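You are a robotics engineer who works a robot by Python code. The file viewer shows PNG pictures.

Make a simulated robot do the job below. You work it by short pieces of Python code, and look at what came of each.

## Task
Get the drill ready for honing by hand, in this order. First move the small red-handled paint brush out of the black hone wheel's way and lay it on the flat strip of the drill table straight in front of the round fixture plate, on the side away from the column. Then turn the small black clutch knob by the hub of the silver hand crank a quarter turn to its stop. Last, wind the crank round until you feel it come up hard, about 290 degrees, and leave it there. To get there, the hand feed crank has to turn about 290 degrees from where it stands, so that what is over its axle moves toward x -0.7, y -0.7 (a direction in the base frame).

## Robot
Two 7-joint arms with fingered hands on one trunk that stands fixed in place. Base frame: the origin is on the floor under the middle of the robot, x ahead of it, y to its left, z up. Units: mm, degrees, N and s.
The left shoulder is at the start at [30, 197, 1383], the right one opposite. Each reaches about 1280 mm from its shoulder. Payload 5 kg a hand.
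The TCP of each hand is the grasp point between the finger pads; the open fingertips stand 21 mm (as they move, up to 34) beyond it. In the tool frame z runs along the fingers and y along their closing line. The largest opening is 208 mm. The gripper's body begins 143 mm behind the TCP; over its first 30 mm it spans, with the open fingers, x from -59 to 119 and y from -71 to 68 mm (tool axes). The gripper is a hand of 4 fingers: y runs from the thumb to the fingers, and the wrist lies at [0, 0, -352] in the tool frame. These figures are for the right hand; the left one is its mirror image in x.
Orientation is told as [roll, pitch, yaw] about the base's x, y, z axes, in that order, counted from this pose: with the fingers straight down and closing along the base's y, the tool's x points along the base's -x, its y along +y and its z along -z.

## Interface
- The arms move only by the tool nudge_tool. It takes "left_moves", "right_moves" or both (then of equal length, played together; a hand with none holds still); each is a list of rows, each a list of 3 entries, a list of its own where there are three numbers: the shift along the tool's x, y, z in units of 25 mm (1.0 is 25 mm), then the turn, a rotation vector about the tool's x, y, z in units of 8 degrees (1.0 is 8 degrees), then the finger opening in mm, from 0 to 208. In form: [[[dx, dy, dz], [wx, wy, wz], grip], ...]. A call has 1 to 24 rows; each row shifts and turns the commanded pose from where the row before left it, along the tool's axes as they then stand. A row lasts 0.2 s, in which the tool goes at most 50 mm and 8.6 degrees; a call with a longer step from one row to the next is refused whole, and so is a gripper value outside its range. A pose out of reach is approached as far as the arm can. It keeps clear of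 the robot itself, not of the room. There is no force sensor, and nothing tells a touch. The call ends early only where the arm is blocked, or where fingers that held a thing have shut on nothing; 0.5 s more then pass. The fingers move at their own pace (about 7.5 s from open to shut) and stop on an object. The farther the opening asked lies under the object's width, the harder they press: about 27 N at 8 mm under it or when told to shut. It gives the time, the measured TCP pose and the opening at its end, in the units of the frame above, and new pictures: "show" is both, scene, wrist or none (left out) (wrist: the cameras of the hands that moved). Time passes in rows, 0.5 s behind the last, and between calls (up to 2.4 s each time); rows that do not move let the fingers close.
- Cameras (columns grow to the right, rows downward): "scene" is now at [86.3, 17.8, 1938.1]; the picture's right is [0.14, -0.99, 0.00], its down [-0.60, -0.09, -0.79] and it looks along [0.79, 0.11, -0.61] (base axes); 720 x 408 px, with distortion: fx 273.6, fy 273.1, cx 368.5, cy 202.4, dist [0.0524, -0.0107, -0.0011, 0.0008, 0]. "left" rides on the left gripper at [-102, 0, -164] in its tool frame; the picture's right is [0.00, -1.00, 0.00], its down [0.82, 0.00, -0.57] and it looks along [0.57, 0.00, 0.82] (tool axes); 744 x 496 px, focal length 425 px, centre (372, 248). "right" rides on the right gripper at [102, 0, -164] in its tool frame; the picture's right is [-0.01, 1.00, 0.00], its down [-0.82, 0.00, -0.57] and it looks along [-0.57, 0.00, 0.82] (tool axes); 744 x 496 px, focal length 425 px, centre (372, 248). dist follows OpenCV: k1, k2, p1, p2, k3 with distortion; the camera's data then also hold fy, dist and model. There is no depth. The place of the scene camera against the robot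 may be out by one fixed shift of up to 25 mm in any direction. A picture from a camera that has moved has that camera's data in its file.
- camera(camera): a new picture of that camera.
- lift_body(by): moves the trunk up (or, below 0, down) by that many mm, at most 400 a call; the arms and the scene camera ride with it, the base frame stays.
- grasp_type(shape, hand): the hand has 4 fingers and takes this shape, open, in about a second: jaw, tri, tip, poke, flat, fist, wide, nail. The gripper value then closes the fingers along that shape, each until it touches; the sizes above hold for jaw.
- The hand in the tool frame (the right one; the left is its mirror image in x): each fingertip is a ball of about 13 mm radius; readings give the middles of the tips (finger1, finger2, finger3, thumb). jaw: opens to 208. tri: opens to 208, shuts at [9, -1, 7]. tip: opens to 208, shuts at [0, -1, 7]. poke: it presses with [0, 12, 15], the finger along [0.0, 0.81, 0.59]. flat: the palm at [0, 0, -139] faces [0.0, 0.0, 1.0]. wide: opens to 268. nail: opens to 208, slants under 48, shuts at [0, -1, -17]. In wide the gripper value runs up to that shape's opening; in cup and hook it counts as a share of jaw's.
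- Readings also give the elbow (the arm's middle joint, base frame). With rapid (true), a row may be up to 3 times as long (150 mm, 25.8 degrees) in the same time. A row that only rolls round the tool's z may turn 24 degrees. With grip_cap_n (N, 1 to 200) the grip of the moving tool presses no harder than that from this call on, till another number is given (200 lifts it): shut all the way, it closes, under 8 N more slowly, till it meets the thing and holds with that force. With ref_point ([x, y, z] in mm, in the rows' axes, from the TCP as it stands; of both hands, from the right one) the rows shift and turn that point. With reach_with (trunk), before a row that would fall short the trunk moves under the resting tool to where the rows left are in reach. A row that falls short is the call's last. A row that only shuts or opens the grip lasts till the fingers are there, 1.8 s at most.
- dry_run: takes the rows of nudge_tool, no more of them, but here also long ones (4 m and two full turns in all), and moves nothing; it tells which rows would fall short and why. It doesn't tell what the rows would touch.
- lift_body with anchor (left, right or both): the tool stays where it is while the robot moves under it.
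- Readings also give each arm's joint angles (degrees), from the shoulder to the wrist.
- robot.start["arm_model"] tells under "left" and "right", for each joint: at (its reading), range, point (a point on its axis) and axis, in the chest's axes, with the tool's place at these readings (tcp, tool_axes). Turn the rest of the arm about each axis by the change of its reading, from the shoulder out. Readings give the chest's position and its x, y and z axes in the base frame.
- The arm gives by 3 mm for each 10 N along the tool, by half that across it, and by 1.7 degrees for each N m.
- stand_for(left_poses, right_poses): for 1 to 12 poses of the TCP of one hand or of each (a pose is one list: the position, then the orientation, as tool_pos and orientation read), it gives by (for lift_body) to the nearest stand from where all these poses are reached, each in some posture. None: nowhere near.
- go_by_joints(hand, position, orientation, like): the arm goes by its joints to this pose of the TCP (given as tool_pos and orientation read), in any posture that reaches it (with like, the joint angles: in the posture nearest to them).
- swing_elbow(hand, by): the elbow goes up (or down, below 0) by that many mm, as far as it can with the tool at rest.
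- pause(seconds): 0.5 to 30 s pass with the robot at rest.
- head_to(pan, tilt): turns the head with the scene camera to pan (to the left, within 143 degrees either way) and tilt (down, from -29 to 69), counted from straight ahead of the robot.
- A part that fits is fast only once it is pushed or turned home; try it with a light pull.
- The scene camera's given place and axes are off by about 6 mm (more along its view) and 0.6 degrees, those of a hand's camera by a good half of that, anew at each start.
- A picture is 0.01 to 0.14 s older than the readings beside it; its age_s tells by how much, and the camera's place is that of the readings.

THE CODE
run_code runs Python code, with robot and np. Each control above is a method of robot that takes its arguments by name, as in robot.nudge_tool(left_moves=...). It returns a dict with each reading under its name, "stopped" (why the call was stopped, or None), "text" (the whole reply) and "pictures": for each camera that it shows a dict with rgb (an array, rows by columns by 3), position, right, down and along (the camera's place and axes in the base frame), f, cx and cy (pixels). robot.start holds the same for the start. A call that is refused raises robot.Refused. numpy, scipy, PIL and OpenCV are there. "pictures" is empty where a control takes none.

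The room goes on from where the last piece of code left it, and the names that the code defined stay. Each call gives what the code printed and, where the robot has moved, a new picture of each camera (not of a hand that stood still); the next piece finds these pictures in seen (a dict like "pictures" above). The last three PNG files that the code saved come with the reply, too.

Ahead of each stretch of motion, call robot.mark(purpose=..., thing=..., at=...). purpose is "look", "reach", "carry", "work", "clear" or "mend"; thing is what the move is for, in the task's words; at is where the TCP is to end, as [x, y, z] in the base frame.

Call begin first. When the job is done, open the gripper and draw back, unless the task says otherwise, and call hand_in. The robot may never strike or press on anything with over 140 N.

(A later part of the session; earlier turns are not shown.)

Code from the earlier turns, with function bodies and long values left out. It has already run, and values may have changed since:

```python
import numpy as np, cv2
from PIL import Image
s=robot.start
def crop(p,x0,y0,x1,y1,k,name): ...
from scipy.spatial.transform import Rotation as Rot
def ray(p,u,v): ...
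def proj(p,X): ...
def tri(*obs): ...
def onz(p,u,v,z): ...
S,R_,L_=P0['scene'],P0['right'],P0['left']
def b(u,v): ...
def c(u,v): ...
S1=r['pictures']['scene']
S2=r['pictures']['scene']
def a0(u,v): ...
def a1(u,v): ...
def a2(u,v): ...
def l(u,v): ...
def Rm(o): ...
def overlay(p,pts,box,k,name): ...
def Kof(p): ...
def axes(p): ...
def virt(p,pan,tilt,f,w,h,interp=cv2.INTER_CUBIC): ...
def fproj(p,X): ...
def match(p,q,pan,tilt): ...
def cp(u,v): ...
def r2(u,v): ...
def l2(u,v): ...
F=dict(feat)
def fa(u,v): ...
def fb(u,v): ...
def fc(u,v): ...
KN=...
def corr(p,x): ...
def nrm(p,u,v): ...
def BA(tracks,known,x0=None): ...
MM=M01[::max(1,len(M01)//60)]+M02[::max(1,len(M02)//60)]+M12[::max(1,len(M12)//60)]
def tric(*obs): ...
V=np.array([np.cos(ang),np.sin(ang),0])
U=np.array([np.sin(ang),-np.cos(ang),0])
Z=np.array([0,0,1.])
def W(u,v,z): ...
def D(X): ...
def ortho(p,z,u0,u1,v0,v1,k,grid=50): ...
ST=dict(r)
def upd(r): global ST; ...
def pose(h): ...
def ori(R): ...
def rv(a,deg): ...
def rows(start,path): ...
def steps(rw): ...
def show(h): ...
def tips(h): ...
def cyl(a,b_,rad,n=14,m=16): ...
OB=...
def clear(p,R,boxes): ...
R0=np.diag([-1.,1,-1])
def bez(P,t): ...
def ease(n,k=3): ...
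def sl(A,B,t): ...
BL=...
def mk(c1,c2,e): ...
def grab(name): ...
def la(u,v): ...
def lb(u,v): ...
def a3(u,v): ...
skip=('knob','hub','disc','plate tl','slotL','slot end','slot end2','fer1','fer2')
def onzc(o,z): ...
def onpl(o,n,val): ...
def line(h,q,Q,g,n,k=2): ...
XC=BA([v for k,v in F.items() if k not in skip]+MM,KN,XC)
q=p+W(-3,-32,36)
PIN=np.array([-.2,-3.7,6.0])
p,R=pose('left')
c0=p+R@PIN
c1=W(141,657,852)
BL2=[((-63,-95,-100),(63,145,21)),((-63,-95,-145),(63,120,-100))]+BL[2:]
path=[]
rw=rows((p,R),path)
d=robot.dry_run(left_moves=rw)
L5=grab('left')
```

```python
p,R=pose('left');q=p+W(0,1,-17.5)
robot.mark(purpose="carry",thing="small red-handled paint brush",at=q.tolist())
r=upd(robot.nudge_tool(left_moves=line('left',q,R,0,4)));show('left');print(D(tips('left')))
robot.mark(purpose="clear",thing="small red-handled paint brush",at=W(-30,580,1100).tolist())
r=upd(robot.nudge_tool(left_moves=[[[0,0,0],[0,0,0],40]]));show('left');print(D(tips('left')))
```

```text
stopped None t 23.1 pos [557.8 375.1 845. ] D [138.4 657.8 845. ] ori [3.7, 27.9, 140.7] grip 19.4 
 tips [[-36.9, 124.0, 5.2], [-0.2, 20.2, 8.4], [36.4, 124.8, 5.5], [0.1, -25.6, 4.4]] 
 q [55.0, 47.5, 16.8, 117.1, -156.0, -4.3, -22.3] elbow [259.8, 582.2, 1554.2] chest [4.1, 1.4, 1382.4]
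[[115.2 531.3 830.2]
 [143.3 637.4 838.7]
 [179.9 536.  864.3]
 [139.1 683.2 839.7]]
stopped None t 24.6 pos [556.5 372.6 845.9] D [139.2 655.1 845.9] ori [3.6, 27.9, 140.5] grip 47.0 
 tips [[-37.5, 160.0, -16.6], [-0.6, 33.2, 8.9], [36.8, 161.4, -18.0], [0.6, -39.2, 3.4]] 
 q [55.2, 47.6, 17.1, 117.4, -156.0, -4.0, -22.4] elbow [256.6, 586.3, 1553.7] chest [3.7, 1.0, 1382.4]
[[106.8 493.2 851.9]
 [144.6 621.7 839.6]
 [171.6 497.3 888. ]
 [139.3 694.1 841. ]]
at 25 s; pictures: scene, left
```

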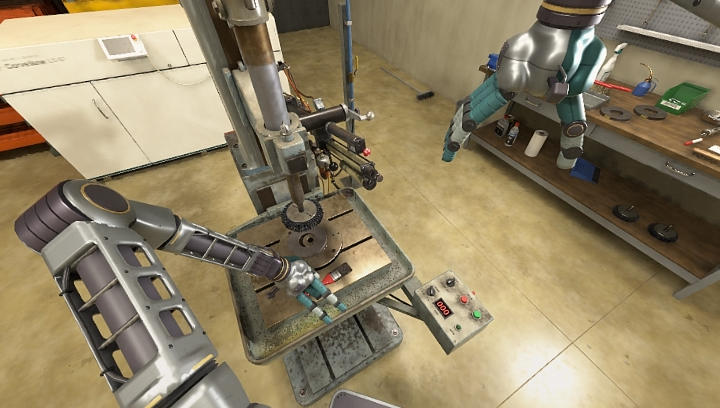

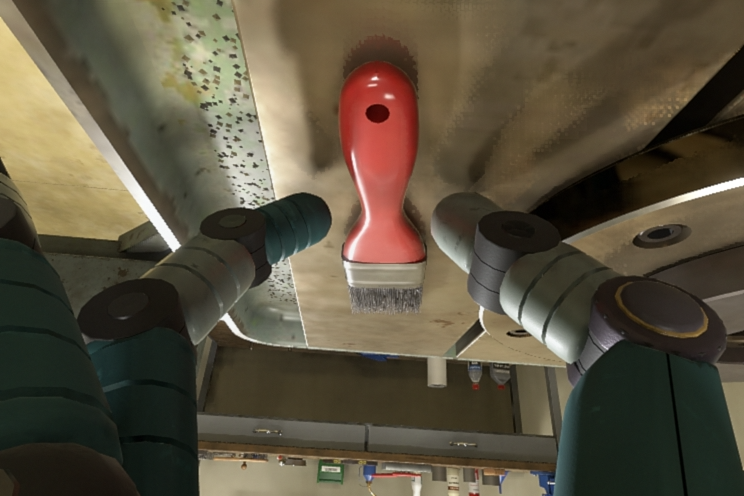

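```python
L6=grab('left')
AM=s['arm_model']
def fk(h,q,st=None):
    st=st or ST
    m=AM[h];Rr=np.eye(3);t=np.zeros(3);pts=[];axs=[]
    for i in range(7):
        a=np.array(m['axis'][i]);a=a/np.linalg.norm(a);P=np.array(m['point'][i])
        pts.append(Rr@P+t);axs.append(Rr@a)
        Ri=Rot.from_rotvec(a*np.radians(q[i]-m['at'][i])).as_matrix()
        t=t+Rr@(P-Ri@P);Rr=Rr@Ri
    C=np.array(st['chest axes']).T;c_=np.array(st['chest position'])
    return C@(Rr@np.array(m['tcp'])+t)+c_,C@Rr@np.array(m['tool_axes']).T,np.array(pts)@C.T+c_,np.array(axs)@C.T
def ik(h,p,R,q0,it=40,margin=3):
    q=np.array(q0,float);rg=np.array(AM[h]['range'])
    for _ in range(it):
        a,A,P,X=fk(h,q);e=np.r_[(p-a)/400,Rot.from_matrix(R@A.T).as_rotvec()]
        if np.linalg.norm(e)<1e-4:break
        J=np.vstack([np.cross(X,a-P).T/400,X.T]);dq=np.degrees(J.T@np.linalg.solve(J@J.T+1e-3*np.eye(6),e))
        q=np.clip(q+dq*min(1,15/np.abs(dq).max()),rg[:,0]+margin,rg[:,1]-margin)
    return q,np.linalg.norm(e[:3])*400,np.degrees(np.linalg.norm(e[3:]))
a,A,P,X=fk('left',ST['left_joint angles']);print(a,ori(A),P[3])
p,R=pose('left');q=W(20,590,1010)
path=[(bez([p,p+W(-15,-3,80),q],t),rv(V,14*t)@R,46) for t in ease(9,2)]
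rw=rows((p,R),path);print(steps(rw),[clear(a,Q,BL) for a,Q,g in path])
qq=ST['left_joint angles']
for a,Q,g in path: qq,e1,e2=ik('left',a,Q,qq);print(qq,round(e1),round(e2))
d=robot.dry_run(left_moves=rw);print(d['text'])
if 'every row is in reach' in d['text']:
    robot.mark(purpose="clear",thing="small red-handled paint brush",at=q.tolist())
    r=upd(robot.nudge_tool(left_moves=rw));show('left')
```

```text
[553.  370.1 850. ] [  3.5  28.1 140.5] [ 257.   583.6 1554.3]
[[10.3 21.3 22.7 24.5 26.6 29.  31.5 34.1 18.1]
 [ 0.9  1.7  1.7  1.8  1.8  1.7  1.7  1.7  0.9]] [(42, 'hone'), (32, 'hone'), (33, 'hone'), (17, 'hone'), (22, 'hone'), (35, 'hone'), (52, 'hone'), (73, 'hone'), (85, 'hone')]
[  52.6   46.4   14.9  117.2 -155.4   -5.   -21.3] 0 0
[  49.    43.    11.7  118.9 -154.7   -6.1  -19.5] 0 0
[  45.4   39.6    8.3  120.8 -154.4   -7.2  -17.8] 0 0
[  41.8   36.2    4.6  122.8 -154.5   -8.5  -16.1] 0 0
[  38.    32.7    0.6  125.  -155.1   -9.8  -14.3] 0 0
[  34.2   29.2   -3.8  127.4 -156.3  -11.2  -12.5] 0 0
[  30.2   25.6   -8.6  129.9 -158.2  -12.7  -10.5] 0 0
[  25.8   21.8  -14.   132.5 -161.   -14.2   -8.1] 0 0
[  22.2   20.   -18.4  133.8 -161.   -15.1   -8.5] 0 0
every row is in reach
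left fingertips at the last pose, as now bent (base frame): [[294.0, 316.0, 1018.0], [406.0, 384.0, 997.0], [345.0, 267.0, 1041.0], [454.0, 441.0, 996.0]]
stopped None t 28.0 pos [ 425.3  412.  1003.3] D [  17.7  591.9 1003.3] ori [3.1, 13.9, 140.3] grip 44.9 
 tips [[-37.4, 160.7, -15.6], [-0.4, 35.5, 9.1], [37.0, 164.0, -19.9], [-0.2, -38.9, 5.8]] 
 q [12.7, 21.7, -30.0, 133.7, -146.0, -17.7, -23.2] elbow [232.4, 411.7, 1764.6] chest [3.6, 0.9, 1381.1]
at 28 s; pictures: scene, left
```

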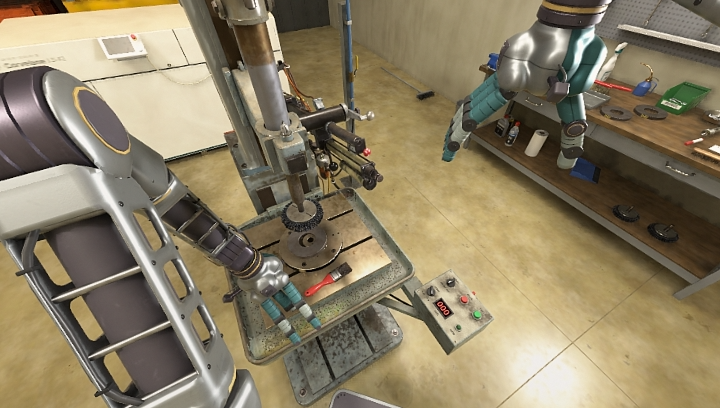

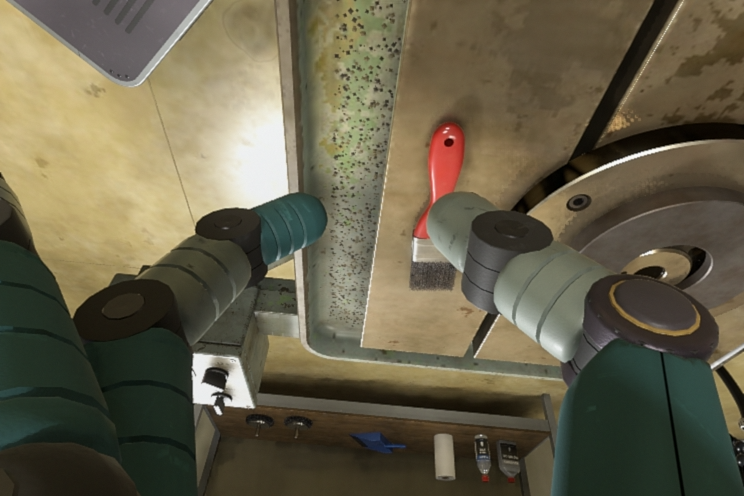

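```python
L7=grab('left');S5=grab('scene')
Image.fromarray(np.vstack([ortho(x,830,-50,480,560,800,2) for x in (L7,S5)])).save('a.png')
def look(p,X,half,k,avg=None):
    p=corr(p,XC);al=X-p['position'];al/=np.linalg.norm(al);ri=np.cross(al,Z);ri/=np.linalg.norm(ri);do=np.cross(al,ri)
    g=np.arange(-half,half,1/k);uu,vv=np.meshgrid(g,g)
    q=fproj(p,(X+uu[...,None]*ri+vv[...,None]*do).reshape(-1,3)).reshape(*uu.shape,2).astype('float32')
    return cv2.remap(np.asarray(p['rgb']).astype('uint8'),q[...,0],q[...,1],cv2.INTER_LANCZOS4)
def gam(im,g=.7): return (255*(im/255.)**g).astype('uint8')
Xk=W(440,850,1455)
ims=[gam(look(p,Xk,80,4)) for p in (S,S1,S2,S5)]
Image.fromarray(np.vstack([np.hstack(ims[:2]),np.hstack(ims[2:])])).save('b.png')
show('right')
```

```text
stopped None t 28.0 pos [ 640.6 -124.6 1561.5] D [ 546.1  357.3 1561.5] ori [-0.1, 0.1, 0.1] grip 208.3 
 tips [[37.3, 116.0, 8.3], [0.6, 116.0, 9.7], [-37.5, 115.5, 8.9], [-0.1, -119.4, 6.4]] 
 q [-15.3, 21.5, 10.8, 68.2, -22.3, 99.0, -66.3] elbow [233.7, -285.1, 1810.4] chest [3.6, 0.9, 1381.1]
at 28 s; pictures: a.png, b.png
```

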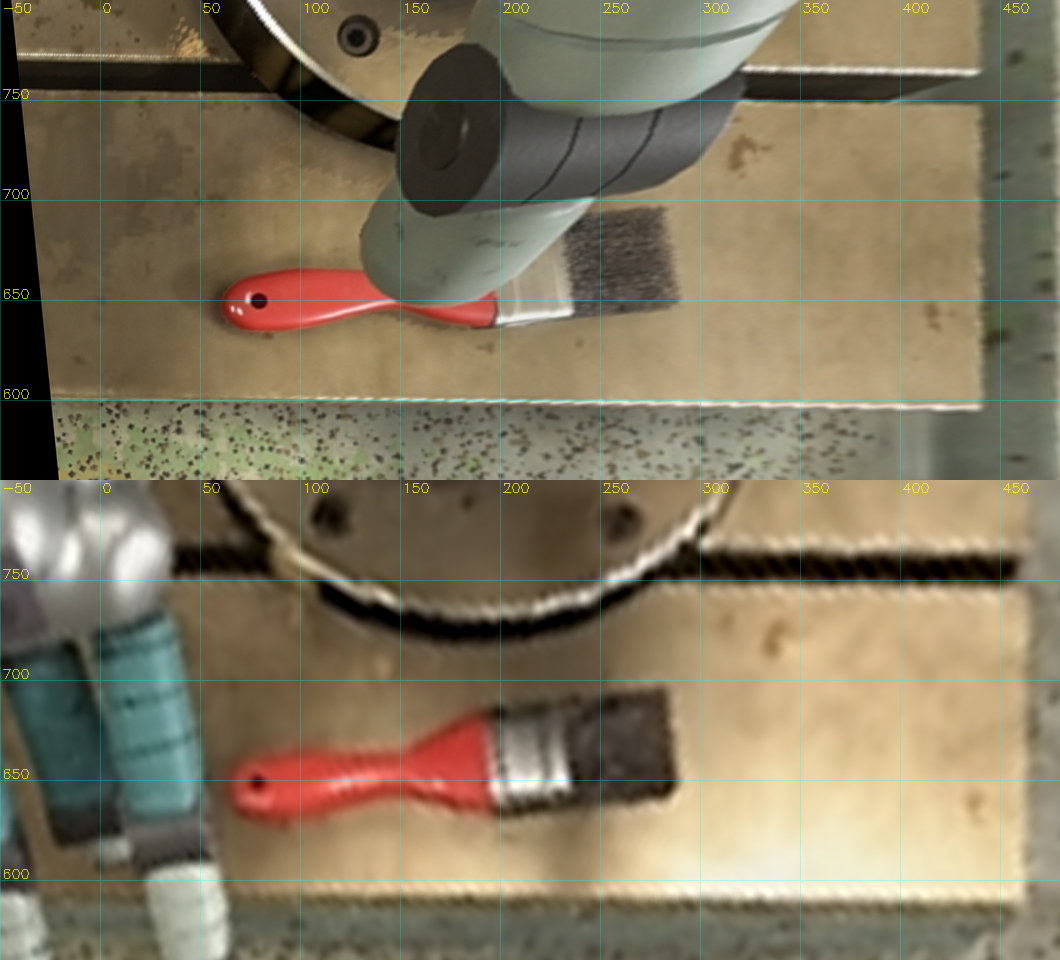

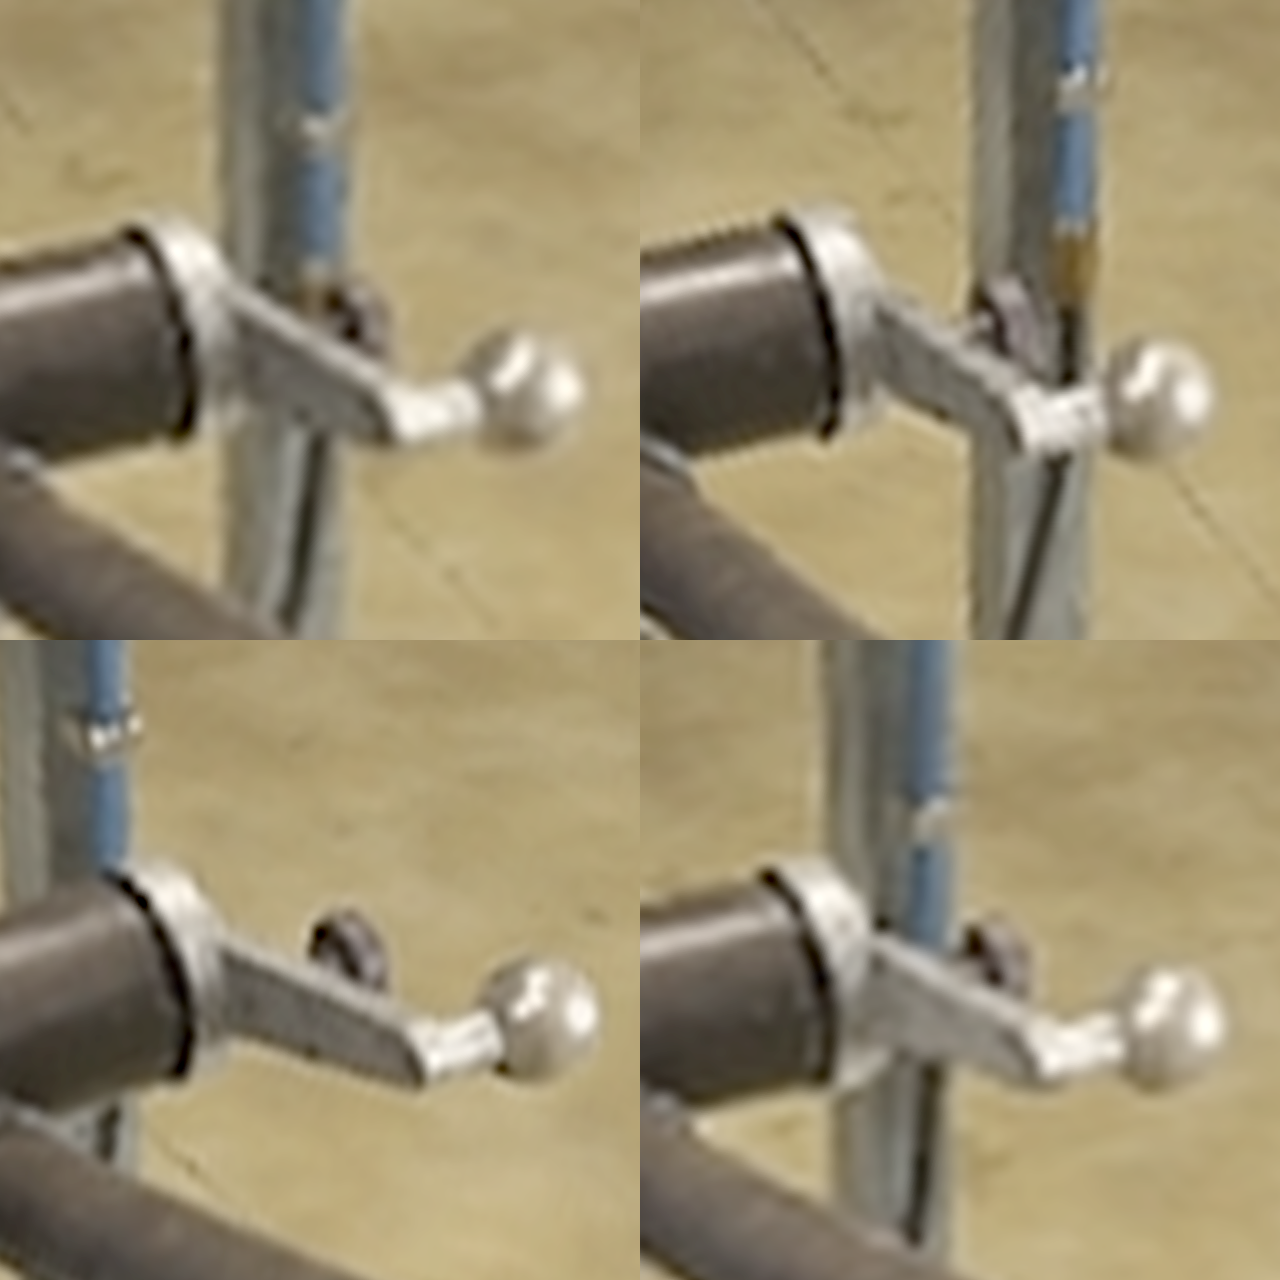

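```python
def lk(p,x,y,X=Xk,half=80,k=4):
    pc=corr(p,XC);al=X-pc['position'];al/=np.linalg.norm(al);ri=np.cross(al,Z);ri/=np.linalg.norm(ri);do=np.cross(al,ri)
    return (p,*fproj(pc,X+(x/k-half)*ri+(y/k-half)*do)[0])
for n,o in {'knobtop':[lk(S,347,277),lk(S1,360,277),lk(S2,340,268),lk(S5,352,277)],'ball':[lk(S,526,390),lk(S1,519,400),lk(S2,540,378),lk(S5,528,386)],'hubtop':[lk(S,150,217),lk(S1,165,207),lk(S2,135,222),lk(S5,152,218)]}.items():
    X,e=tric(*o);print(n,D(X),e)
def RK(al,th):
    a=np.radians(al);z=W(-np.cos(a),np.sin(a),0);x=W(np.sin(a),np.cos(a),0)
    return rv(U,th)@np.stack([x,np.cross(z,x),z],1)
K=W(455,860,1452);PINR=np.array([0,-1.5,7.])
q0=np.array(ST['right_joint angles'])
for seed in ([-15,60,10,30,-110,75,110],[-15,60,10,30,70,-75,-70]):
  for al,th,back in [(50,0,120),(50,0,0),(46,0,0),(53,30,0),(53,-30,0),(66,45,0),(66,-45,0)]:
    Q=RK(al,th);a=K-Q@PINR-back*Q[:,2];qq,e1,e2=ik('right',a,Q,seed);print(al,th,back,qq,round(e1),round(e2),'elbow',D(fk('right',qq)[2][3]))
for al,th in [(44,0),(47,0),(50,0),(53,30),(53,-30)]:
    Q=RK(al,th);a=K-Q@PINR;print(al,th,robot.stand_for(right_poses=[[*a,*ori(Q)]])['text'])
```

```text
knobtop [ 460.5  872.4 1451.5] [1.3 0.9 1.1 0.5]
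ball [ 468.7  795.8 1455.8] [0.1 0.5 0.5 0.2]
hubtop [ 421.9  910.2 1460.2] [1.  0.5 0.1 0.5]
50 0 120 [-126.   115.    75.6    5.   -35.9  112.   -68. ] 1505 143 elbow [-308.2  -51.3 1294.4]
50 0 0 [-126.   115.    73.1    5.   -40.1  112.   -68.2] 1486 138 elbow [-307.8  -50.5 1292.8]
46 0 0 [-126.   104.6   75.6    5.   -36.5  112.   -26.3] 1531 156 elbow [-318.5  -67.1 1379.4]
53 30 0 [ -26.7  102.2 -100.7   38.  -161.    97.9   67.1] 0 0 elbow [ 337.5  323.6 1354.6]
53 -30 0 [ -3.4  78.6  78.1  23.6 -33.8  72.6 133.9] 0 0 elbow [ 468.1  230.8 1487.3]
66 45 0 [ -32.   101.9  -78.4   43.6 -161.    98.5   48.9] 0 0 elbow [ 294.3  338.6 1354.7]
66 -45 0 [-10.5  73.2  69.   22.1 -44.6  74.9 152.4] 0 0 elbow [ 427.5  243.6 1541.7]
50 0 120 [-126.   115.    70.8    5.   139.2 -112.  -169. ] 1478 161 elbow [-307.3  -49.7 1291.3]
50 0 0 [-126.   115.    68.     5.   134.7 -112.  -169. ] 1453 157 elbow [-306.8  -48.7 1289.5]
46 0 0 [-126.   104.5   74.2    5.   142.  -112.  -169. ] 1525 168 elbow [-318.5  -66.7 1379.2]
53 30 0 [  48.4  115.  -106.9   66.8  -85.4  -14.6  -19.4] 1881 163 elbow [ 532.7 -131.8 1081.7]
53 -30 0 [ -3.4  78.6  78.2  23.6 146.1 -72.6 -46.1] 0 0 elbow [ 468.   230.9 1487.3]
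66 45 0 [ -30.5   97.3  -66.    43.6    5.7  -99.6 -136.2] 0 0 elbow [ 311.3  334.1 1380. ]
66 -45 0 [-10.6  73.2  69.   22.1 135.3 -74.9 -27.6] 0 0 elbow [ 427.4  243.7 1541.7]
44 0 by: None
47 0 by: None
50 0 by: None
53 30 by: None
53 -30 by: None
at 28 s; pictures: scene
```

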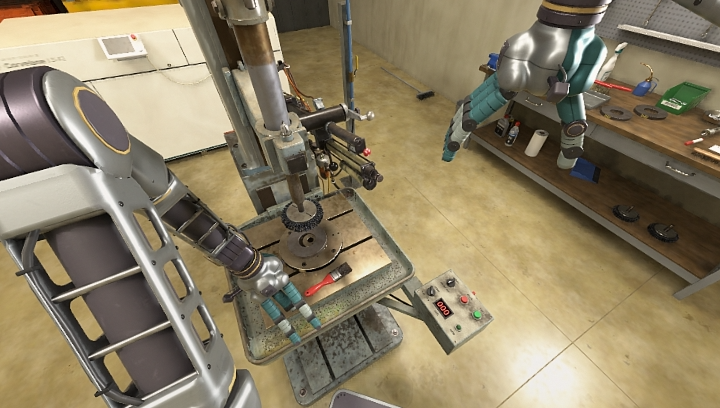

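```python
def ikpath(h,a,Q,q,n=20):
    p,R,_,_=fk(h,q)
    for t in np.linspace(0,1,n+1)[1:]: q,e1,e2=ik(h,p+(a-p)*t,sl(R,Q,t),q)
    return q,e1,e2
seed=[-3.4,78.6,78.1,23.6,-33.8,72.6,133.9]
sh=fk('right',q0)[2][1];print(sh,D(sh))
for al,th,back in [(50,0,120),(46,0,0),(50,0,0),(55,0,0),(60,0,0),(70,0,0),(80,0,0),(53,30,0),(53,-30,0),(66,45,0),(66,-45,0)]:
    Q=RK(al,th);a=K-Q@PINR-back*Q[:,2];qq,e1,e2=ikpath('right',a,Q,seed);P=fk('right',qq)[2]
    print(al,th,back,ori(Q),qq,round(e1),round(e2),'elbow',D(P[3]),'wd',round(np.linalg.norm(P[5]-sh)),robot.stand_for(right_poses=[[*a,*ori(Q)]])['text'])
    print('   ',robot.dry_run(right_moves=rows(pose('right'),[(a,Q,100)]))['text'][:420])
```

```text
[  29.2 -197.6 1382.8] [ 158.7 -121.3 1382.8]
50 0 120 [-90.    0.  175.8] [ 22.3  87.9  94.4  52.2 -27.5  59.9 106.7] 0 0 elbow [ 585.    98.  1353.9] wd 864 by: 0.0
    every row is in reach
right fingertips at the last pose, as now bent (base frame): [[954.0, 177.0, 1337.0], [917.0, 180.0, 1337.0], [880.0, 182.0, 1337.0], [916.0, 176.0, 1572.0]]
46 0 0 [-90.    0.  179.8] [  5.6  89.9  93.6  31.9 -26.   66.  101.6] 0 0 elbow [ 506.5  209.9 1384.5] wd 908 by: None
    every row is in reach
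right fingertips at the last pose, as now bent (base frame): [[963.0, 299.0, 1337.0], [926.0, 299.0, 1337.0], [889.0, 299.0, 1337.0], [925.0, 296.0, 1572.0]]
50 0 0 [-90.    0.  175.8] [ 11.4  90.2  93.2  44.7 -28.5  55.8 105.7] 0 0 elbow [ 535.6  175.9 1365.9] wd 884 by: None
    every row is in reach
right fingertips at the last pose, as now bent (base frame): [[963.0, 296.0, 1337.0], [926.0, 299.0, 1337.0], [889.0, 302.0, 1337.0], [925.0, 296.0, 1572.0]]
55 0 0 [-90.    0.  170.8] [ 16.1  90.   92.1  55.8 -31.7  45.3 110.4] 0 0 elbow [ 557.   145.4 1353.2] wd 854 by: 0.0
    every row is in reach
right fingertips at the last pose, as now bent (base frame): [[963.0, 293.0, 1337.0], [926.0, 299.0, 1337.0], [890.0, 305.0, 1337.0], [925.0, 296.0, 1572.0]]
60 0 0 [-90.    0.  165.8] [ 19.5  89.1  90.2  64.4 -35.1  35.5 115.6] 0 0 elbow [ 571.8  121.4 1349.3] wd 825 by: 0.0
    every row is in reach
right fingertips at the last pose, as now bent (base frame): [[962.0, 290.0, 1337.0], [926.0, 299.0, 1337.0], [890.0, 308.0, 1337.0], [925.0, 296.0, 1572.0]]
70 0 0 [-90.    0.  155.8] [ 23.1  83.7  82.3  77.7 -42.4  16.  129.4] 0 0 elbow [ 592.3   85.1 1376.3] wd 771 by: 0.0
    every row is in reach
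right fingertips at the last pose, as now bent (base frame): [[960.0, 284.0, 1337.0], [927.0, 299.0, 1337.0], [893.0, 314.0, 1337.0], [925.0, 296.0, 1572.0]]
80 0 0 [-90.    0.  145.8] [ 19.3  68.3  62.6  87.2 -43.7  -8.1 148.4] 0 0 elbow [ 585.3   69.8 1493. ] wd 726 by: 0.0
    every row is in reach
right fingertips at the last pose, as now bent (base frame): [[957.0, 278.0, 1337.0], [927.0, 299.0, 1337.0], [896.0, 320.0, 1337.0], [925.0, 296.0, 1572.0]]
53 30 0 [-114.8   17.5  168.9] [  8.4 105.8 112.3  38.  -23.4  60.8  68.5] 0 0 elbow [ 484.1  212.  1265.7] wd 898 by: None
    right hand would fall short: row 1 (row 1: joint 6 at its end (1 is at the shoulder); short by 468.0 mm and 155.0 degrees; another posture of the arm reaches the last pose; with reach_with the robot looks for a place from which the rows are in reach)
right fingertips at the last pose, as now bent (base frame): [[1001.0, 334.0, 1365.0], [967.0, 341.0, 1354.0], [932.0, 348.0, 1343.0], [884.0, 254.0, 1556.0]]
53 -30 0 [-65.2 -17.5 168.9] [ -3.4  78.6  78.1  23.6 -33.8  72.6 133.9] 0 0 elbow [ 468.1  230.8 1487.3] wd 918 by: None
    right hand would fall short: row 1 (row 1: joint 7 at its end (1 is at the shoulder); short by 75.0 mm and 23.0 degrees; another posture of the arm reaches the last pose; with reach_with the robot looks for a place from which the rows are in reach)
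right fingertips at the last pose, as now bent (base frame): [[919.0, 250.0, 1341.0], [885.0, 257.0, 1352.0], [850.0, 264.0, 1363.0], [966.0, 338.0, 1557.0]]
66 45 0 [-132.4   16.7  153.3] [  8.9 115.  114.9  43.6  -7.1  54.5  44.3] 4 0 elbow [ 450.4  212.6 1198.2] wd 886 by: -100.0
    right hand would fall short: row 1 (row 1: joint 6 at its end (1 is at the shoulder); short by 471.0 mm and 160.0 degrees; another posture of the arm reaches the last pose; with reach_with the robot looks for a place from which the rows are in reach)
right fingertips at the last pose, as now bent (base frame): [[1016.0, 342.0, 1384.0], [984.0, 358.0, 1373.0], [952.0, 374.0, 1362.0], [867.0, 237.0, 1537.0]]
66 -45 0 [-47.6 -16.7 153.3] [-10.7  72.8  66.9  22.2 -42.5  74.5 152.1] 0 0 elbow [ 427.3  243.1 1543.3] wd 919 by: 200.0
    right hand would fall short: row 1 (row 1: joint 7 at its end (1 is at the shoulder); short by 53.0 mm and 15.0 degrees; another posture of the arm reaches the last pose; with reach_with the robot looks for a place from which the rows are in reach)
right fingertips at the last pose, as now bent (base frame): [[900.0, 223.0, 1360.0], [868.0, 239.0, 1370.0], [836.0, 255.0, 1381.0], [983.0, 356.0, 1539.0]]
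at 28 s; pictures: scene
```

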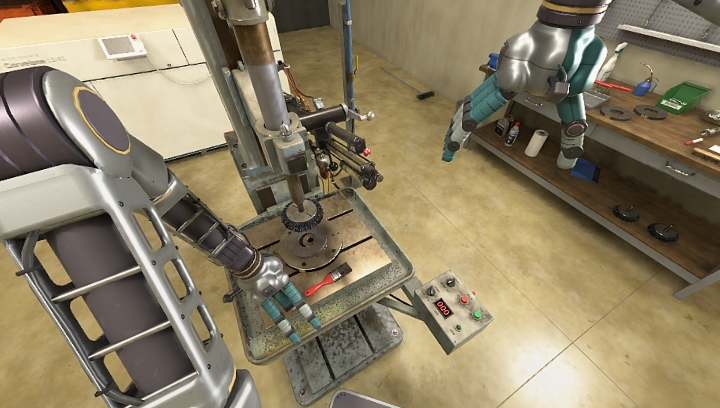

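```python
OB['crank']=np.vstack([cyl((420,890,1446),(442,800,1454),12),cyl((440,795,1456),(484,795,1456),15,5),cyl((420,872,1442),(466,872,1442),13,5)])
BR=[((-hi[0],lo[1],lo[2]),(-lo[0],hi[1],hi[2])) for lo,hi in BL]
K=W(460,870,1444);Q1=RK(50,0);a1_=K-Q1@PINR-130*Q1[:,2]
p,R=pose('right')
w=Rot.from_matrix(Q1@R.T).as_rotvec();ax=w/np.linalg.norm(w);an=np.degrees(np.linalg.norm(w))
if (rv(ax,an/2)@R)[0,2]<0: an-=360
print(ax,an)
path=[(bez([p,W(620,560,1530),a1_],t),rv(ax,an*t)@R,max(70,208-170*t)) for t in ease(24,2)]
rw=rows((p,R),path);print(steps(rw),[clear(a,Q,BR) for a,Q,g in path])
qq=ST['right_joint angles']
for i,(a,Q,g) in enumerate(path):
    qq,e1,e2=ik('right',a,Q,qq)
    if i%3==2: P=fk('right',qq)[2];print(qq,round(e1),round(e2),D(P[3]),D(P[5]))
print(robot.dry_run(right_moves=rw)['text'])
```

```text
[-0.  -0.7  0.7] 177.02776985331394
[[ 9.5 18.8 18.7 18.6 18.5 18.4 18.4 18.4 18.4 18.4 18.4 18.4 18.5 18.6
  18.7 18.8 18.9 19.1 19.3 19.5 19.7 19.9 20.1 10.2]
 [ 3.8  7.7  7.7  7.7  7.7  7.7  7.7  7.7  7.7  7.7  7.7  7.7  7.7  7.7
   7.7  7.7  7.7  7.7  7.7  7.7  7.7  7.7  7.7  3.8]] [(120, 'cyl'), (112, 'cyl'), (103, 'cyl'), (94, 'cyl'), (83, 'cyl'), (73, 'cyl'), (62, 'cyl'), (53, 'cyl'), (44, 'cyl'), (38, 'cyl'), (36, 'cyl'), (33, 'cyl'), (27, 'cyl'), (22, 'cyl'), (23, 'cyl'), (31, 'cyl'), (40, 'cyl'), (54, 'cyl'), (66, 'cyl'), (77, 'cyl'), (67, 'crank'), (53, 'crank'), (39, 'crank'), (32, 'crank')]
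[-14.7  17.6  13.1  77.3 -27.   82.5 -76.1] 0 0 [ 353.9  -69.6 1818.6] [ 506.1  339.9 1896.5]
[-11.7  12.2  15.2  90.2 -30.3  59.5 -88.5] 0 0 [ 340.  -112.2 1827.4] [ 479.3  308.5 1849.8]
[  -6.3    9.4   16.5  101.4  -29.8   34.2 -105.2] 0 0 [ 337.2 -137.2 1828.4] [ 481.4  279.7 1780.2]
[  11.    12.6   29.5  107.8  -14.    11.3 -141. ] 0 0 [ 374.5 -138.9 1811.5] [ 513.5  266.7 1697. ]
[  39.    32.    62.1  106.8  -18.8    2.9 -169. ] 0 0 [ 513.2 -149.9 1705.5] [ 570.7  279.9 1611. ]
[  44.4   71.1   89.4   96.7  -66.2   22.6 -169. ] 0 0 [ 636.4 -105.5 1429.5] [ 643.6  325.8 1533.4]
[  22.8  111.4  137.2   76.9  -89.4   67.9 -169. ] 0 38 [ 532.1  115.2 1194.9] [ 718.8  405.4 1473.9]
[  11.4  108.6  144.    53.6  -84.1   78.9 -169. ] 33 69 [ 504.1  183.9 1247.8] [ 749.9  501.2 1437.1]
right hand would fall short: row 19, 20, 21, 22, 23, 24 (row 19: joint 7 at its end (1 is at the shoulder); short by 6.0 mm and 2.0 degrees; another posture of the arm reaches the last pose; with reach_with the robot looks for a place from which the rows are in reach)
right fingertips at the last pose, as now bent (base frame): [[964.0, 171.0, 1329.0], [927.0, 173.0, 1329.0], [890.0, 176.0, 1329.0], [926.0, 170.0, 1564.0]]
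at 28 s; pictures: scene
```

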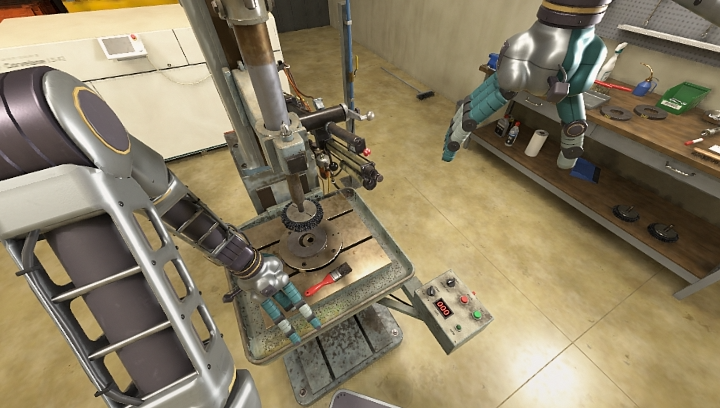

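```python
an2=an-360
swing=Rot.align_vectors([Q1[:,2]],[R[:,2]])[0].as_rotvec()
roll=np.degrees(Rot.from_matrix((Rot.from_rotvec(swing).as_matrix()@R).T@Q1).as_rotvec()[2])%360;print(roll)
cands={}
for mix in (0,.5,.8):
    path=[(bez([p,W(620,560,1530),a1_],t),sl(rv(ax,an2*t)@R,Rot.from_rotvec(swing*t).as_matrix()@R@rv(Z,roll*t),mix),max(70,208-170*t)) for t in ease(24,1.6)]
    rw=rows((p,R),path);print(mix,steps(rw).max(1),[clear(a,Q,BR)[0] for a,Q,g in path])
    qq=ST['right_joint angles']
    for i,(a,Q,g) in enumerate(path):
        qq,e1,e2=ik('right',a,Q,qq)
        if i%4==3: P=fk('right',qq)[2];print(qq,round(e1),round(e2),D(P[3]),D(P[5]))
    print(robot.dry_run(right_moves=rw)['text'][:300]);cands[mix]=path
```

```text
184.20778033793908
0 [19.9  7.9] [119, 113, 109, 112, 115, 115, 124, 132, 112, 98, 91, 92, 100, 106, 109, 110, 108, 105, 99, 91, 79, 63, 45, 32]
[-18.2  57.6  -9.5   6.5  -3.5 112.  -57.2] 98 20 [ 420.7  193.9 1633.1] [ 657.5  466.8 1890.8]
[-10.8  62.3  -4.7   6.5  12.9 112.  -23.8] 89 33 [ 463.7  191.1 1583. ] [ 742.6  463.  1795.7]
[ -3.2  69.1   8.1   6.5  25.7 112.   15.3] 74 30 [ 499.3  189.7 1516.7] [ 817.9  459.3 1667.4]
[  0.7  76.3  20.8   6.5  34.2 112.   49.2] 66 15 [ 510.5  197.5 1455.5] [ 846.1  473.  1546.7]
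[  1.4  80.8  24.4   6.5  42.4 104.5  73. ] 41 2 [ 506.7  207.6 1420.2] [ 841.7  492.8 1477.8]
[-126.   115.    39.6    5.    54.9   94.7  169. ] 1712 141 [-301.3  -33.9 1275.6] [-728.7   68.7 1214.9]
right hand would fall short: row 3, 4, 5, 6, 7, 8, 9, 10, 11, 12, 13, 14, 15, 16, 17, 18, 19, 20, 21, 22, 23, 24 (row 3: joint 6 at its end (1 is at the shoulder); short by 8.0 mm and 4.0 degrees; another posture of the arm reaches the last pose; with reach_with the robot looks for a place from whic
0.5 [19.9  8.5] [122, 118, 119, 132, 135, 147, 163, 149, 142, 141, 146, 151, 152, 149, 139, 131, 128, 119, 107, 93, 78, 61, 43, 32]
[-13.8  38.7   7.3  41.9 -11.9 112.  -47.1] 0 0 [ 416.5   74.6 1737.6] [ 647.7  420.  1892.8]
[ -8.9  53.    8.2  20.    3.7 109.  -17.8] 85 19 [ 462.1  142.8 1645.1] [ 739.5  433.7 1833.3]
[ -1.   59.3  22.6  20.   10.5 106.4  16.1] 36 12 [ 502.3  143.9 1588.3] [ 802.9  438.4 1729.2]
[  3.9  66.4  33.   20.   17.1 104.2  45.1] 30 1 [ 526.5  150.8 1529. ] [ 838.4  452.6 1621.3]
[ 7.6 70.4 38.1 27.3 25.8 87.  67.5] 0 0 [ 542.9  145.5 1491.7] [ 834.6  478.6 1522. ]
[12.9 68.3 40.7 48.9 36.3 63.8 79.1] 0 0 [ 566.2  106.8 1494.9] [ 774.4  495.2 1442.4]
right hand would fall short: row 6, 7, 8, 9, 10, 11, 12, 13, 14, 15, 16, 17, 18, 19, 20, 21, 22 (row 6: joint 6 at its end (1 is at the shoulder); short by 14.0 mm and 6.0 degrees; another posture of the arm reaches the last pose; with reach_with the robot looks for a place from which the rows are i
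0.8 [19.9  8.7] [123, 121, 127, 140, 150, 168, 176, 172, 168, 159, 149, 142, 134, 121, 108, 103, 107, 107, 106, 93, 77, 60, 43, 32]
[-12.5  31.1   7.5  54.  -10.3 100.7 -44.7] 0 0 [ 405.1   20.8 1769.8] [ 632.2  381.3 1893.9]
[ -8.1  41.1   6.   40.6   5.3 102.5 -18. ] 0 0 [ 448.8   71.8 1713.2] [ 720.1  397.9 1843.9]
[-3.2 49.1  7.1 34.4 20.8 99.4 10.3] 0 0 [ 486.9   98.6 1655.9] [ 785.4  409.4 1761.8]
[ 1.  53.5  9.4 38.7 35.  89.5 35.1] 0 0 [ 512.5  102.9 1617.8] [ 815.1  425.2 1656. ]
[ 3.5 57.9 12.3 45.7 48.6 78.7 55.4] 0 0 [ 528.3  111.3 1582.6] [ 807.1  454.2 1541.8]
[ 4.  63.9 15.6 48.9 60.2 71.3 72. ] 0 0 [ 533.9  134.8 1538.6] [ 774.4  495.2 1442.4]
every row is in reach
right fingertips at the last pose, as now bent (base frame): [[964.0, 170.0, 1329.0], [927.0, 173.0, 1329.0], [890.0, 176.0, 1329.0], [926.0, 170.0, 1564.0]]
at 28 s; pictures: scene
```

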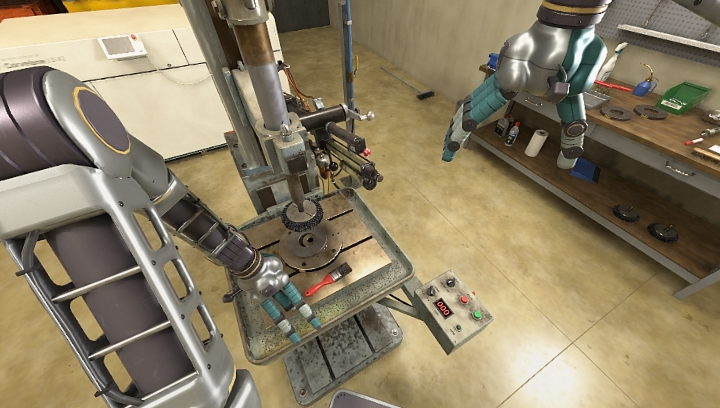

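```python
path=[(bez([p,W(610,560,1530),a1_],t),sl(rv(ax,an2*t)@R,Rot.from_rotvec(swing*t).as_matrix()@R@rv(Z,roll*t),.8),max(70,208-170*t)) for t in ease(24,1.15)]
CMD={'right':(np.array([640.6,-125.2,1561.5]),R0.copy())}
rw=rows(CMD['right'],path);print(steps(rw).max(1))
def go(path,h='right',**kw):
    r=upd(robot.nudge_tool(**{h+'_moves':rows(CMD[h],path)},**kw));CMD[h]=path[-1][:2];show(h)
    a,A=pose(h);print(' err',D(a-CMD[h][0]),D(np.degrees(Rot.from_matrix(A@CMD[h][1].T).as_rotvec())));return r
d=robot.dry_run(right_moves=rw);print(d['text'][:200])
if 'every row is in reach' in d['text'] and steps(rw).max(1)[1]<8.6:
    robot.mark(purpose="reach",thing="small black clutch knob",at=(K-Q1@PINR).tolist())
    upd(robot.grasp_type(shape='tip',hand='right'))
    go(path)
```

```text
[19.2  8.6]
every row is in reach
right fingertips at the last pose, as now bent (base frame): [[963.0, 171.0, 1328.0], [926.0, 174.0, 1328.0], [889.0, 177.0, 1328.0], [926.0, 171.0, 1563.0]]
stopped None t 35.0 pos [ 926.5  164.3 1445.1] D [ 549.7  763.7 1445.1] ori [-89.8, -0.1, 175.8] grip 70.4 
 tips [[37.0, 164.0, -20.7], [0.0, 47.6, 7.4], [-37.3, 164.1, -20.1], [-0.7, -52.0, 5.6]] 
 q [4.5, 62.1, 15.8, 51.6, 60.4, 70.6, 71.1] elbow [469.9, -278.8, 1551.1] chest [5.9, 1.4, 1381.1]
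 err [ 1.6 -1.3  2.6] [-0.2 -0.1  0. ]
at 35 s; pictures: scene, right
```

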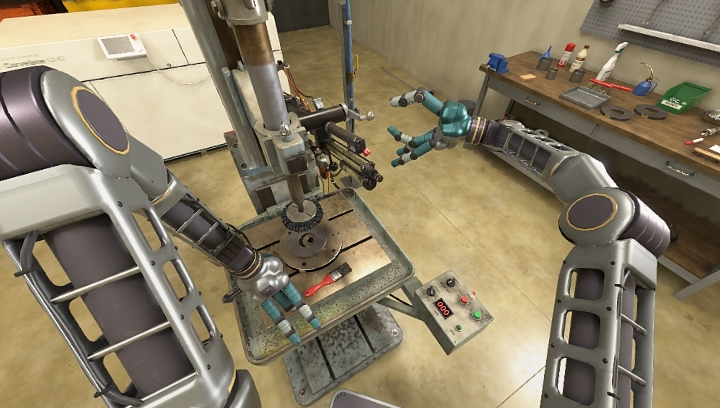

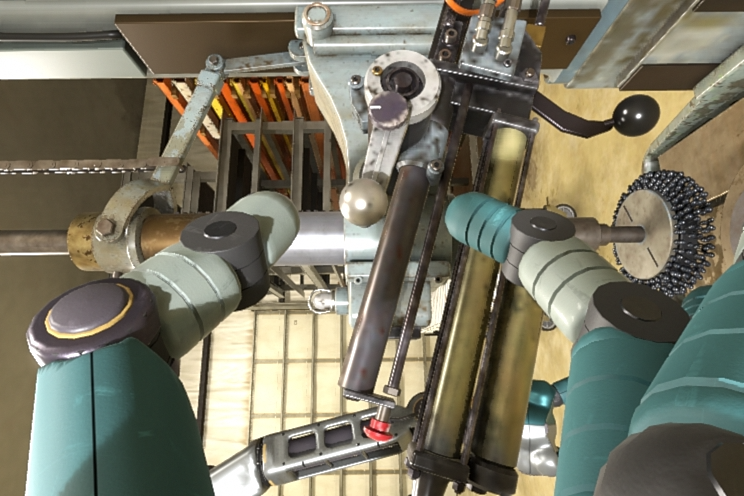

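```python
R1=grab('right');S6=grab('scene')
crop(R1,320,35,460,235,6,'a.png')
Image.fromarray(gam(look(R1,W(440,850,1455),90,6),.8)).save('b.png')
crop(S6,320,80,470,190,8,'c.png')
```

```text
at 35 s; pictures: a.png, b.png, c.png
```

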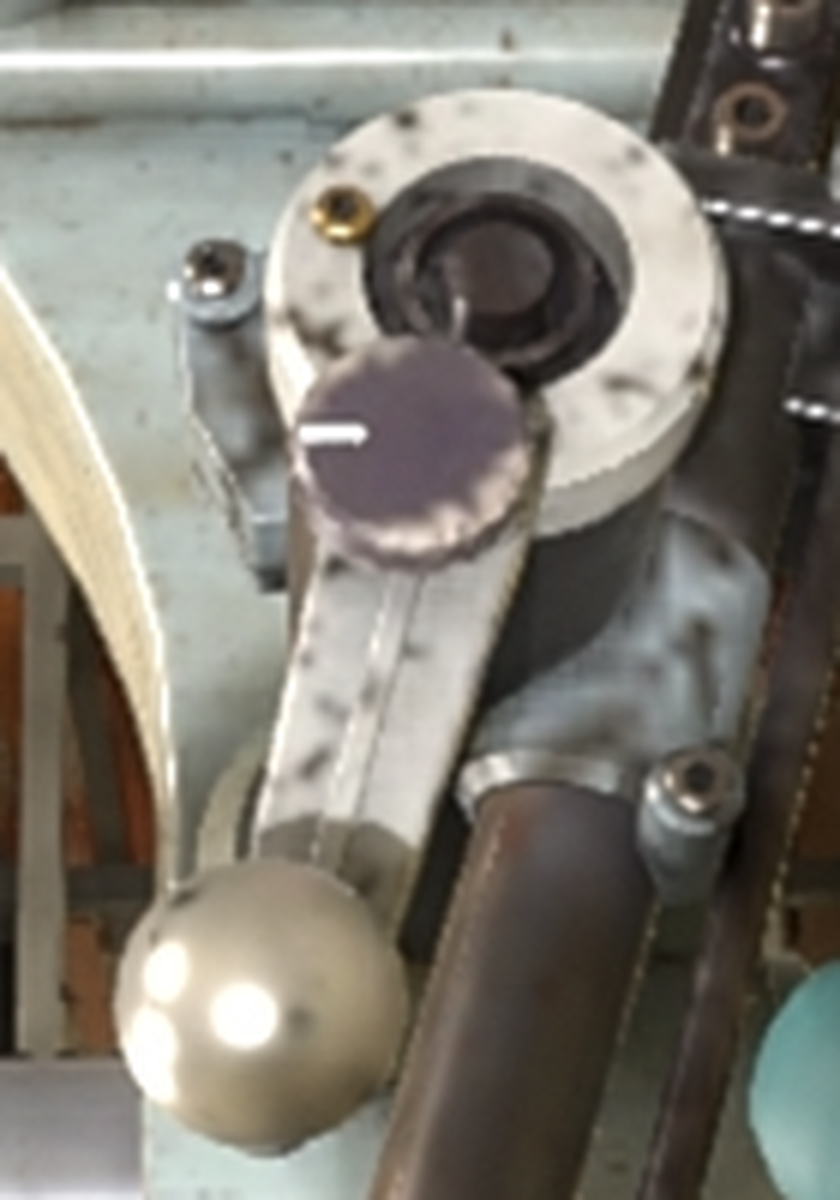

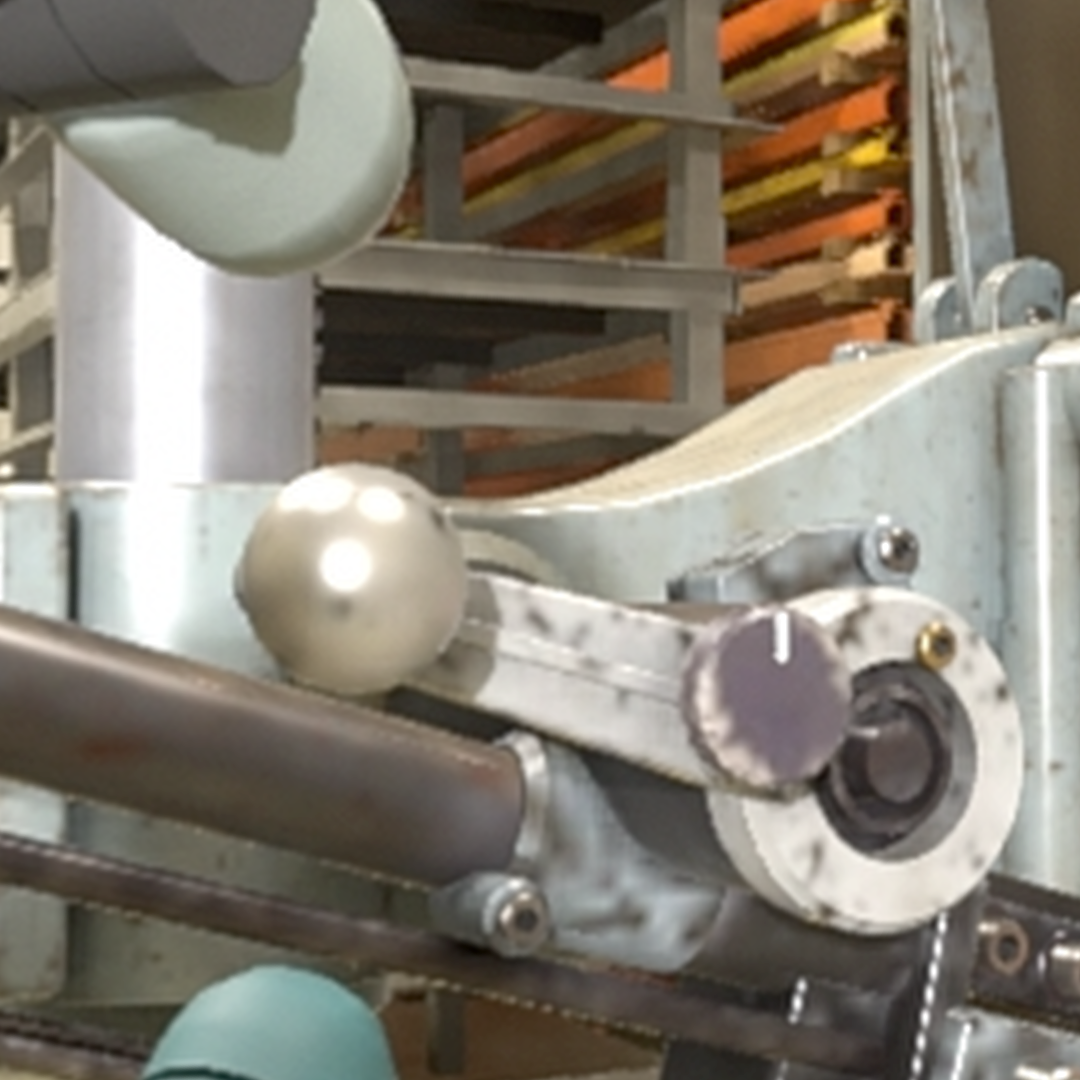

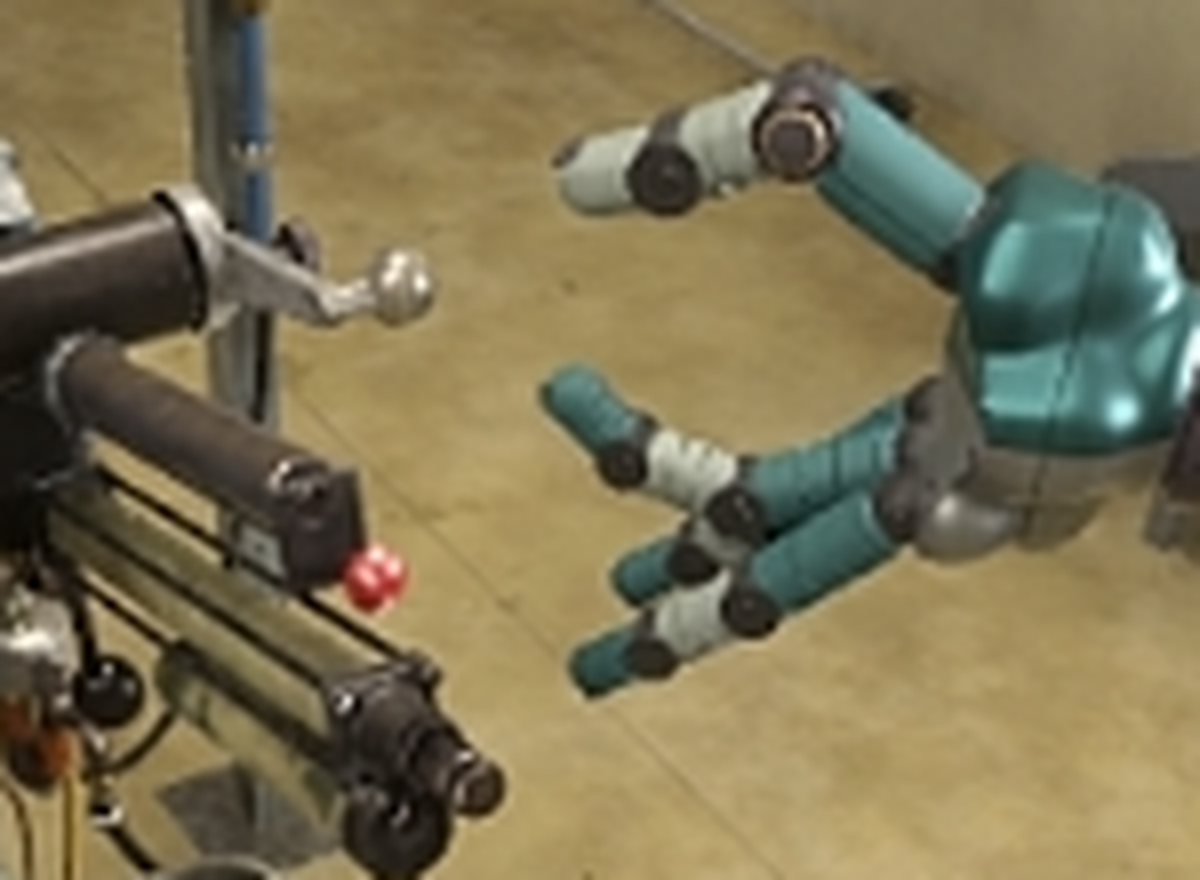

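```python
def ra(u,v):return (R1,320+u/6-.5,35+v/6-.5)
def a6(u,v):return (S6,320+u/8-.5,80+v/8-.5)
F['ball']=[lk(S,526,390),lk(S1,519,400),lk(S2,540,378),lk(S5,528,386),a6(402,286),ra(263,1002)]
F['red'].append((R1,378.5,430));F['blackball'].append((R1,635.5,115));F['oiler top'].append((R1,306,302))
T=tips('right');KN+= [(T[3],a6(590,178)),(T[1],a6(575,397)),(T[2],a6(601,666)),(T[0],a6(641,577))]
skip=skip+('oiler top',)
XC=BA([v for k,v in F.items() if k not in skip]+MM,KN,XC)
for k in ['ball','red','blackball','oiler top','hole']: X,e=tric(*F[k]);print(k,D(X),e)
X,e=tric(lk(S,350,322),lk(S1,367,325),lk(S2,348,315),lk(S5,355,322),ra(410,452));print('knob',D(X),e)
X,e=tric(a6(203,258),ra(497,285));print('hub',D(X),e)
def side(p,u,v0=740,v1=960,z0=1340,z1=1560,k=4,grid=20):
    p=corr(p,XC);vv,zz=np.meshgrid(np.arange(v0,v1,1/k),np.arange(z1,z0,-1/k))
    q=fproj(p,(u*U+vv[...,None]*V+zz[...,None]*Z).reshape(-1,3)).reshape(*vv.shape,2).astype('float32')
    im=cv2.remap(np.asarray(p['rgb']).astype('uint8'),q[...,0],q[...,1],cv2.INTER_CUBIC);o=im.copy()
    for v in range(v0,v1,grid):
        x=int((v-v0)*k);cv2.line(o,(x,0),(x,im.shape[0]),(0,255,255),1);cv2.putText(im,str(v),(x+2,12),0,.45,(255,0,0),1)
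    for z in range(z0,z1,grid):
        y=int((z1-z)*k);cv2.line(o,(0,y),(im.shape[1],y),(0,255,255),1);cv2.putText(im,str(z),(2,y-2),0,.45,(255,0,0),1)
    return cv2.addWeighted(im,.75,o,.25,0)
Image.fromarray(np.vstack([side(R1,u,760,940,1400,1490,6,10) for u in (462,422)])).save('a.png')
overlay(corr(S6,XC),[list(t)+[13] for t in T],(320,80,470,190),8,'c.png')
overlay(corr(R1,XC),[list(t)+[13] for t in T],(200,130,560,290),4,'b.png')
```

```text
x [ 8.84  2.84  7.84 -1.07 -2.74  3.49 -0.04  0.14  0.07 -0.48  0.26 -7.17
 -0.1   0.34  0.13  0.08  0.22 -1.1   0.82  0.02 -0.85] sd [1.5  1.68 1.79 0.7  1.53 0.95 0.05 0.09 0.04 1.38 1.57 1.84 0.11 0.13
 0.09 0.81 1.32 1.59 0.1  0.08 0.14] rms 0.37988744646735956
ball [ 474.8  804.4 1449.1] [0.1 0.5 0.7 0.2 0.3 0.1]
red [ 369.8  648.6 1439.3] [0.5 0.9 1.1 0.5 0.1]
blackball [ 372.3  932.2 1184.5] [1.2 1.8 0.8 1.  0.3]
oiler top [ 181.6  778.4 1528.3] [1.6 0.4 1.7 1.1]
hole [200.9 703.  883.3] [0.2 0.4 0.3 0.1]
knob [ 465.9  879.5 1432.3] [2.  1.1 1.9 1.1 1.4]
hub [ 439.7  921.1 1416.7] [0.8 0.8]
at 35 s; pictures: a.png, c.png, b.png
```

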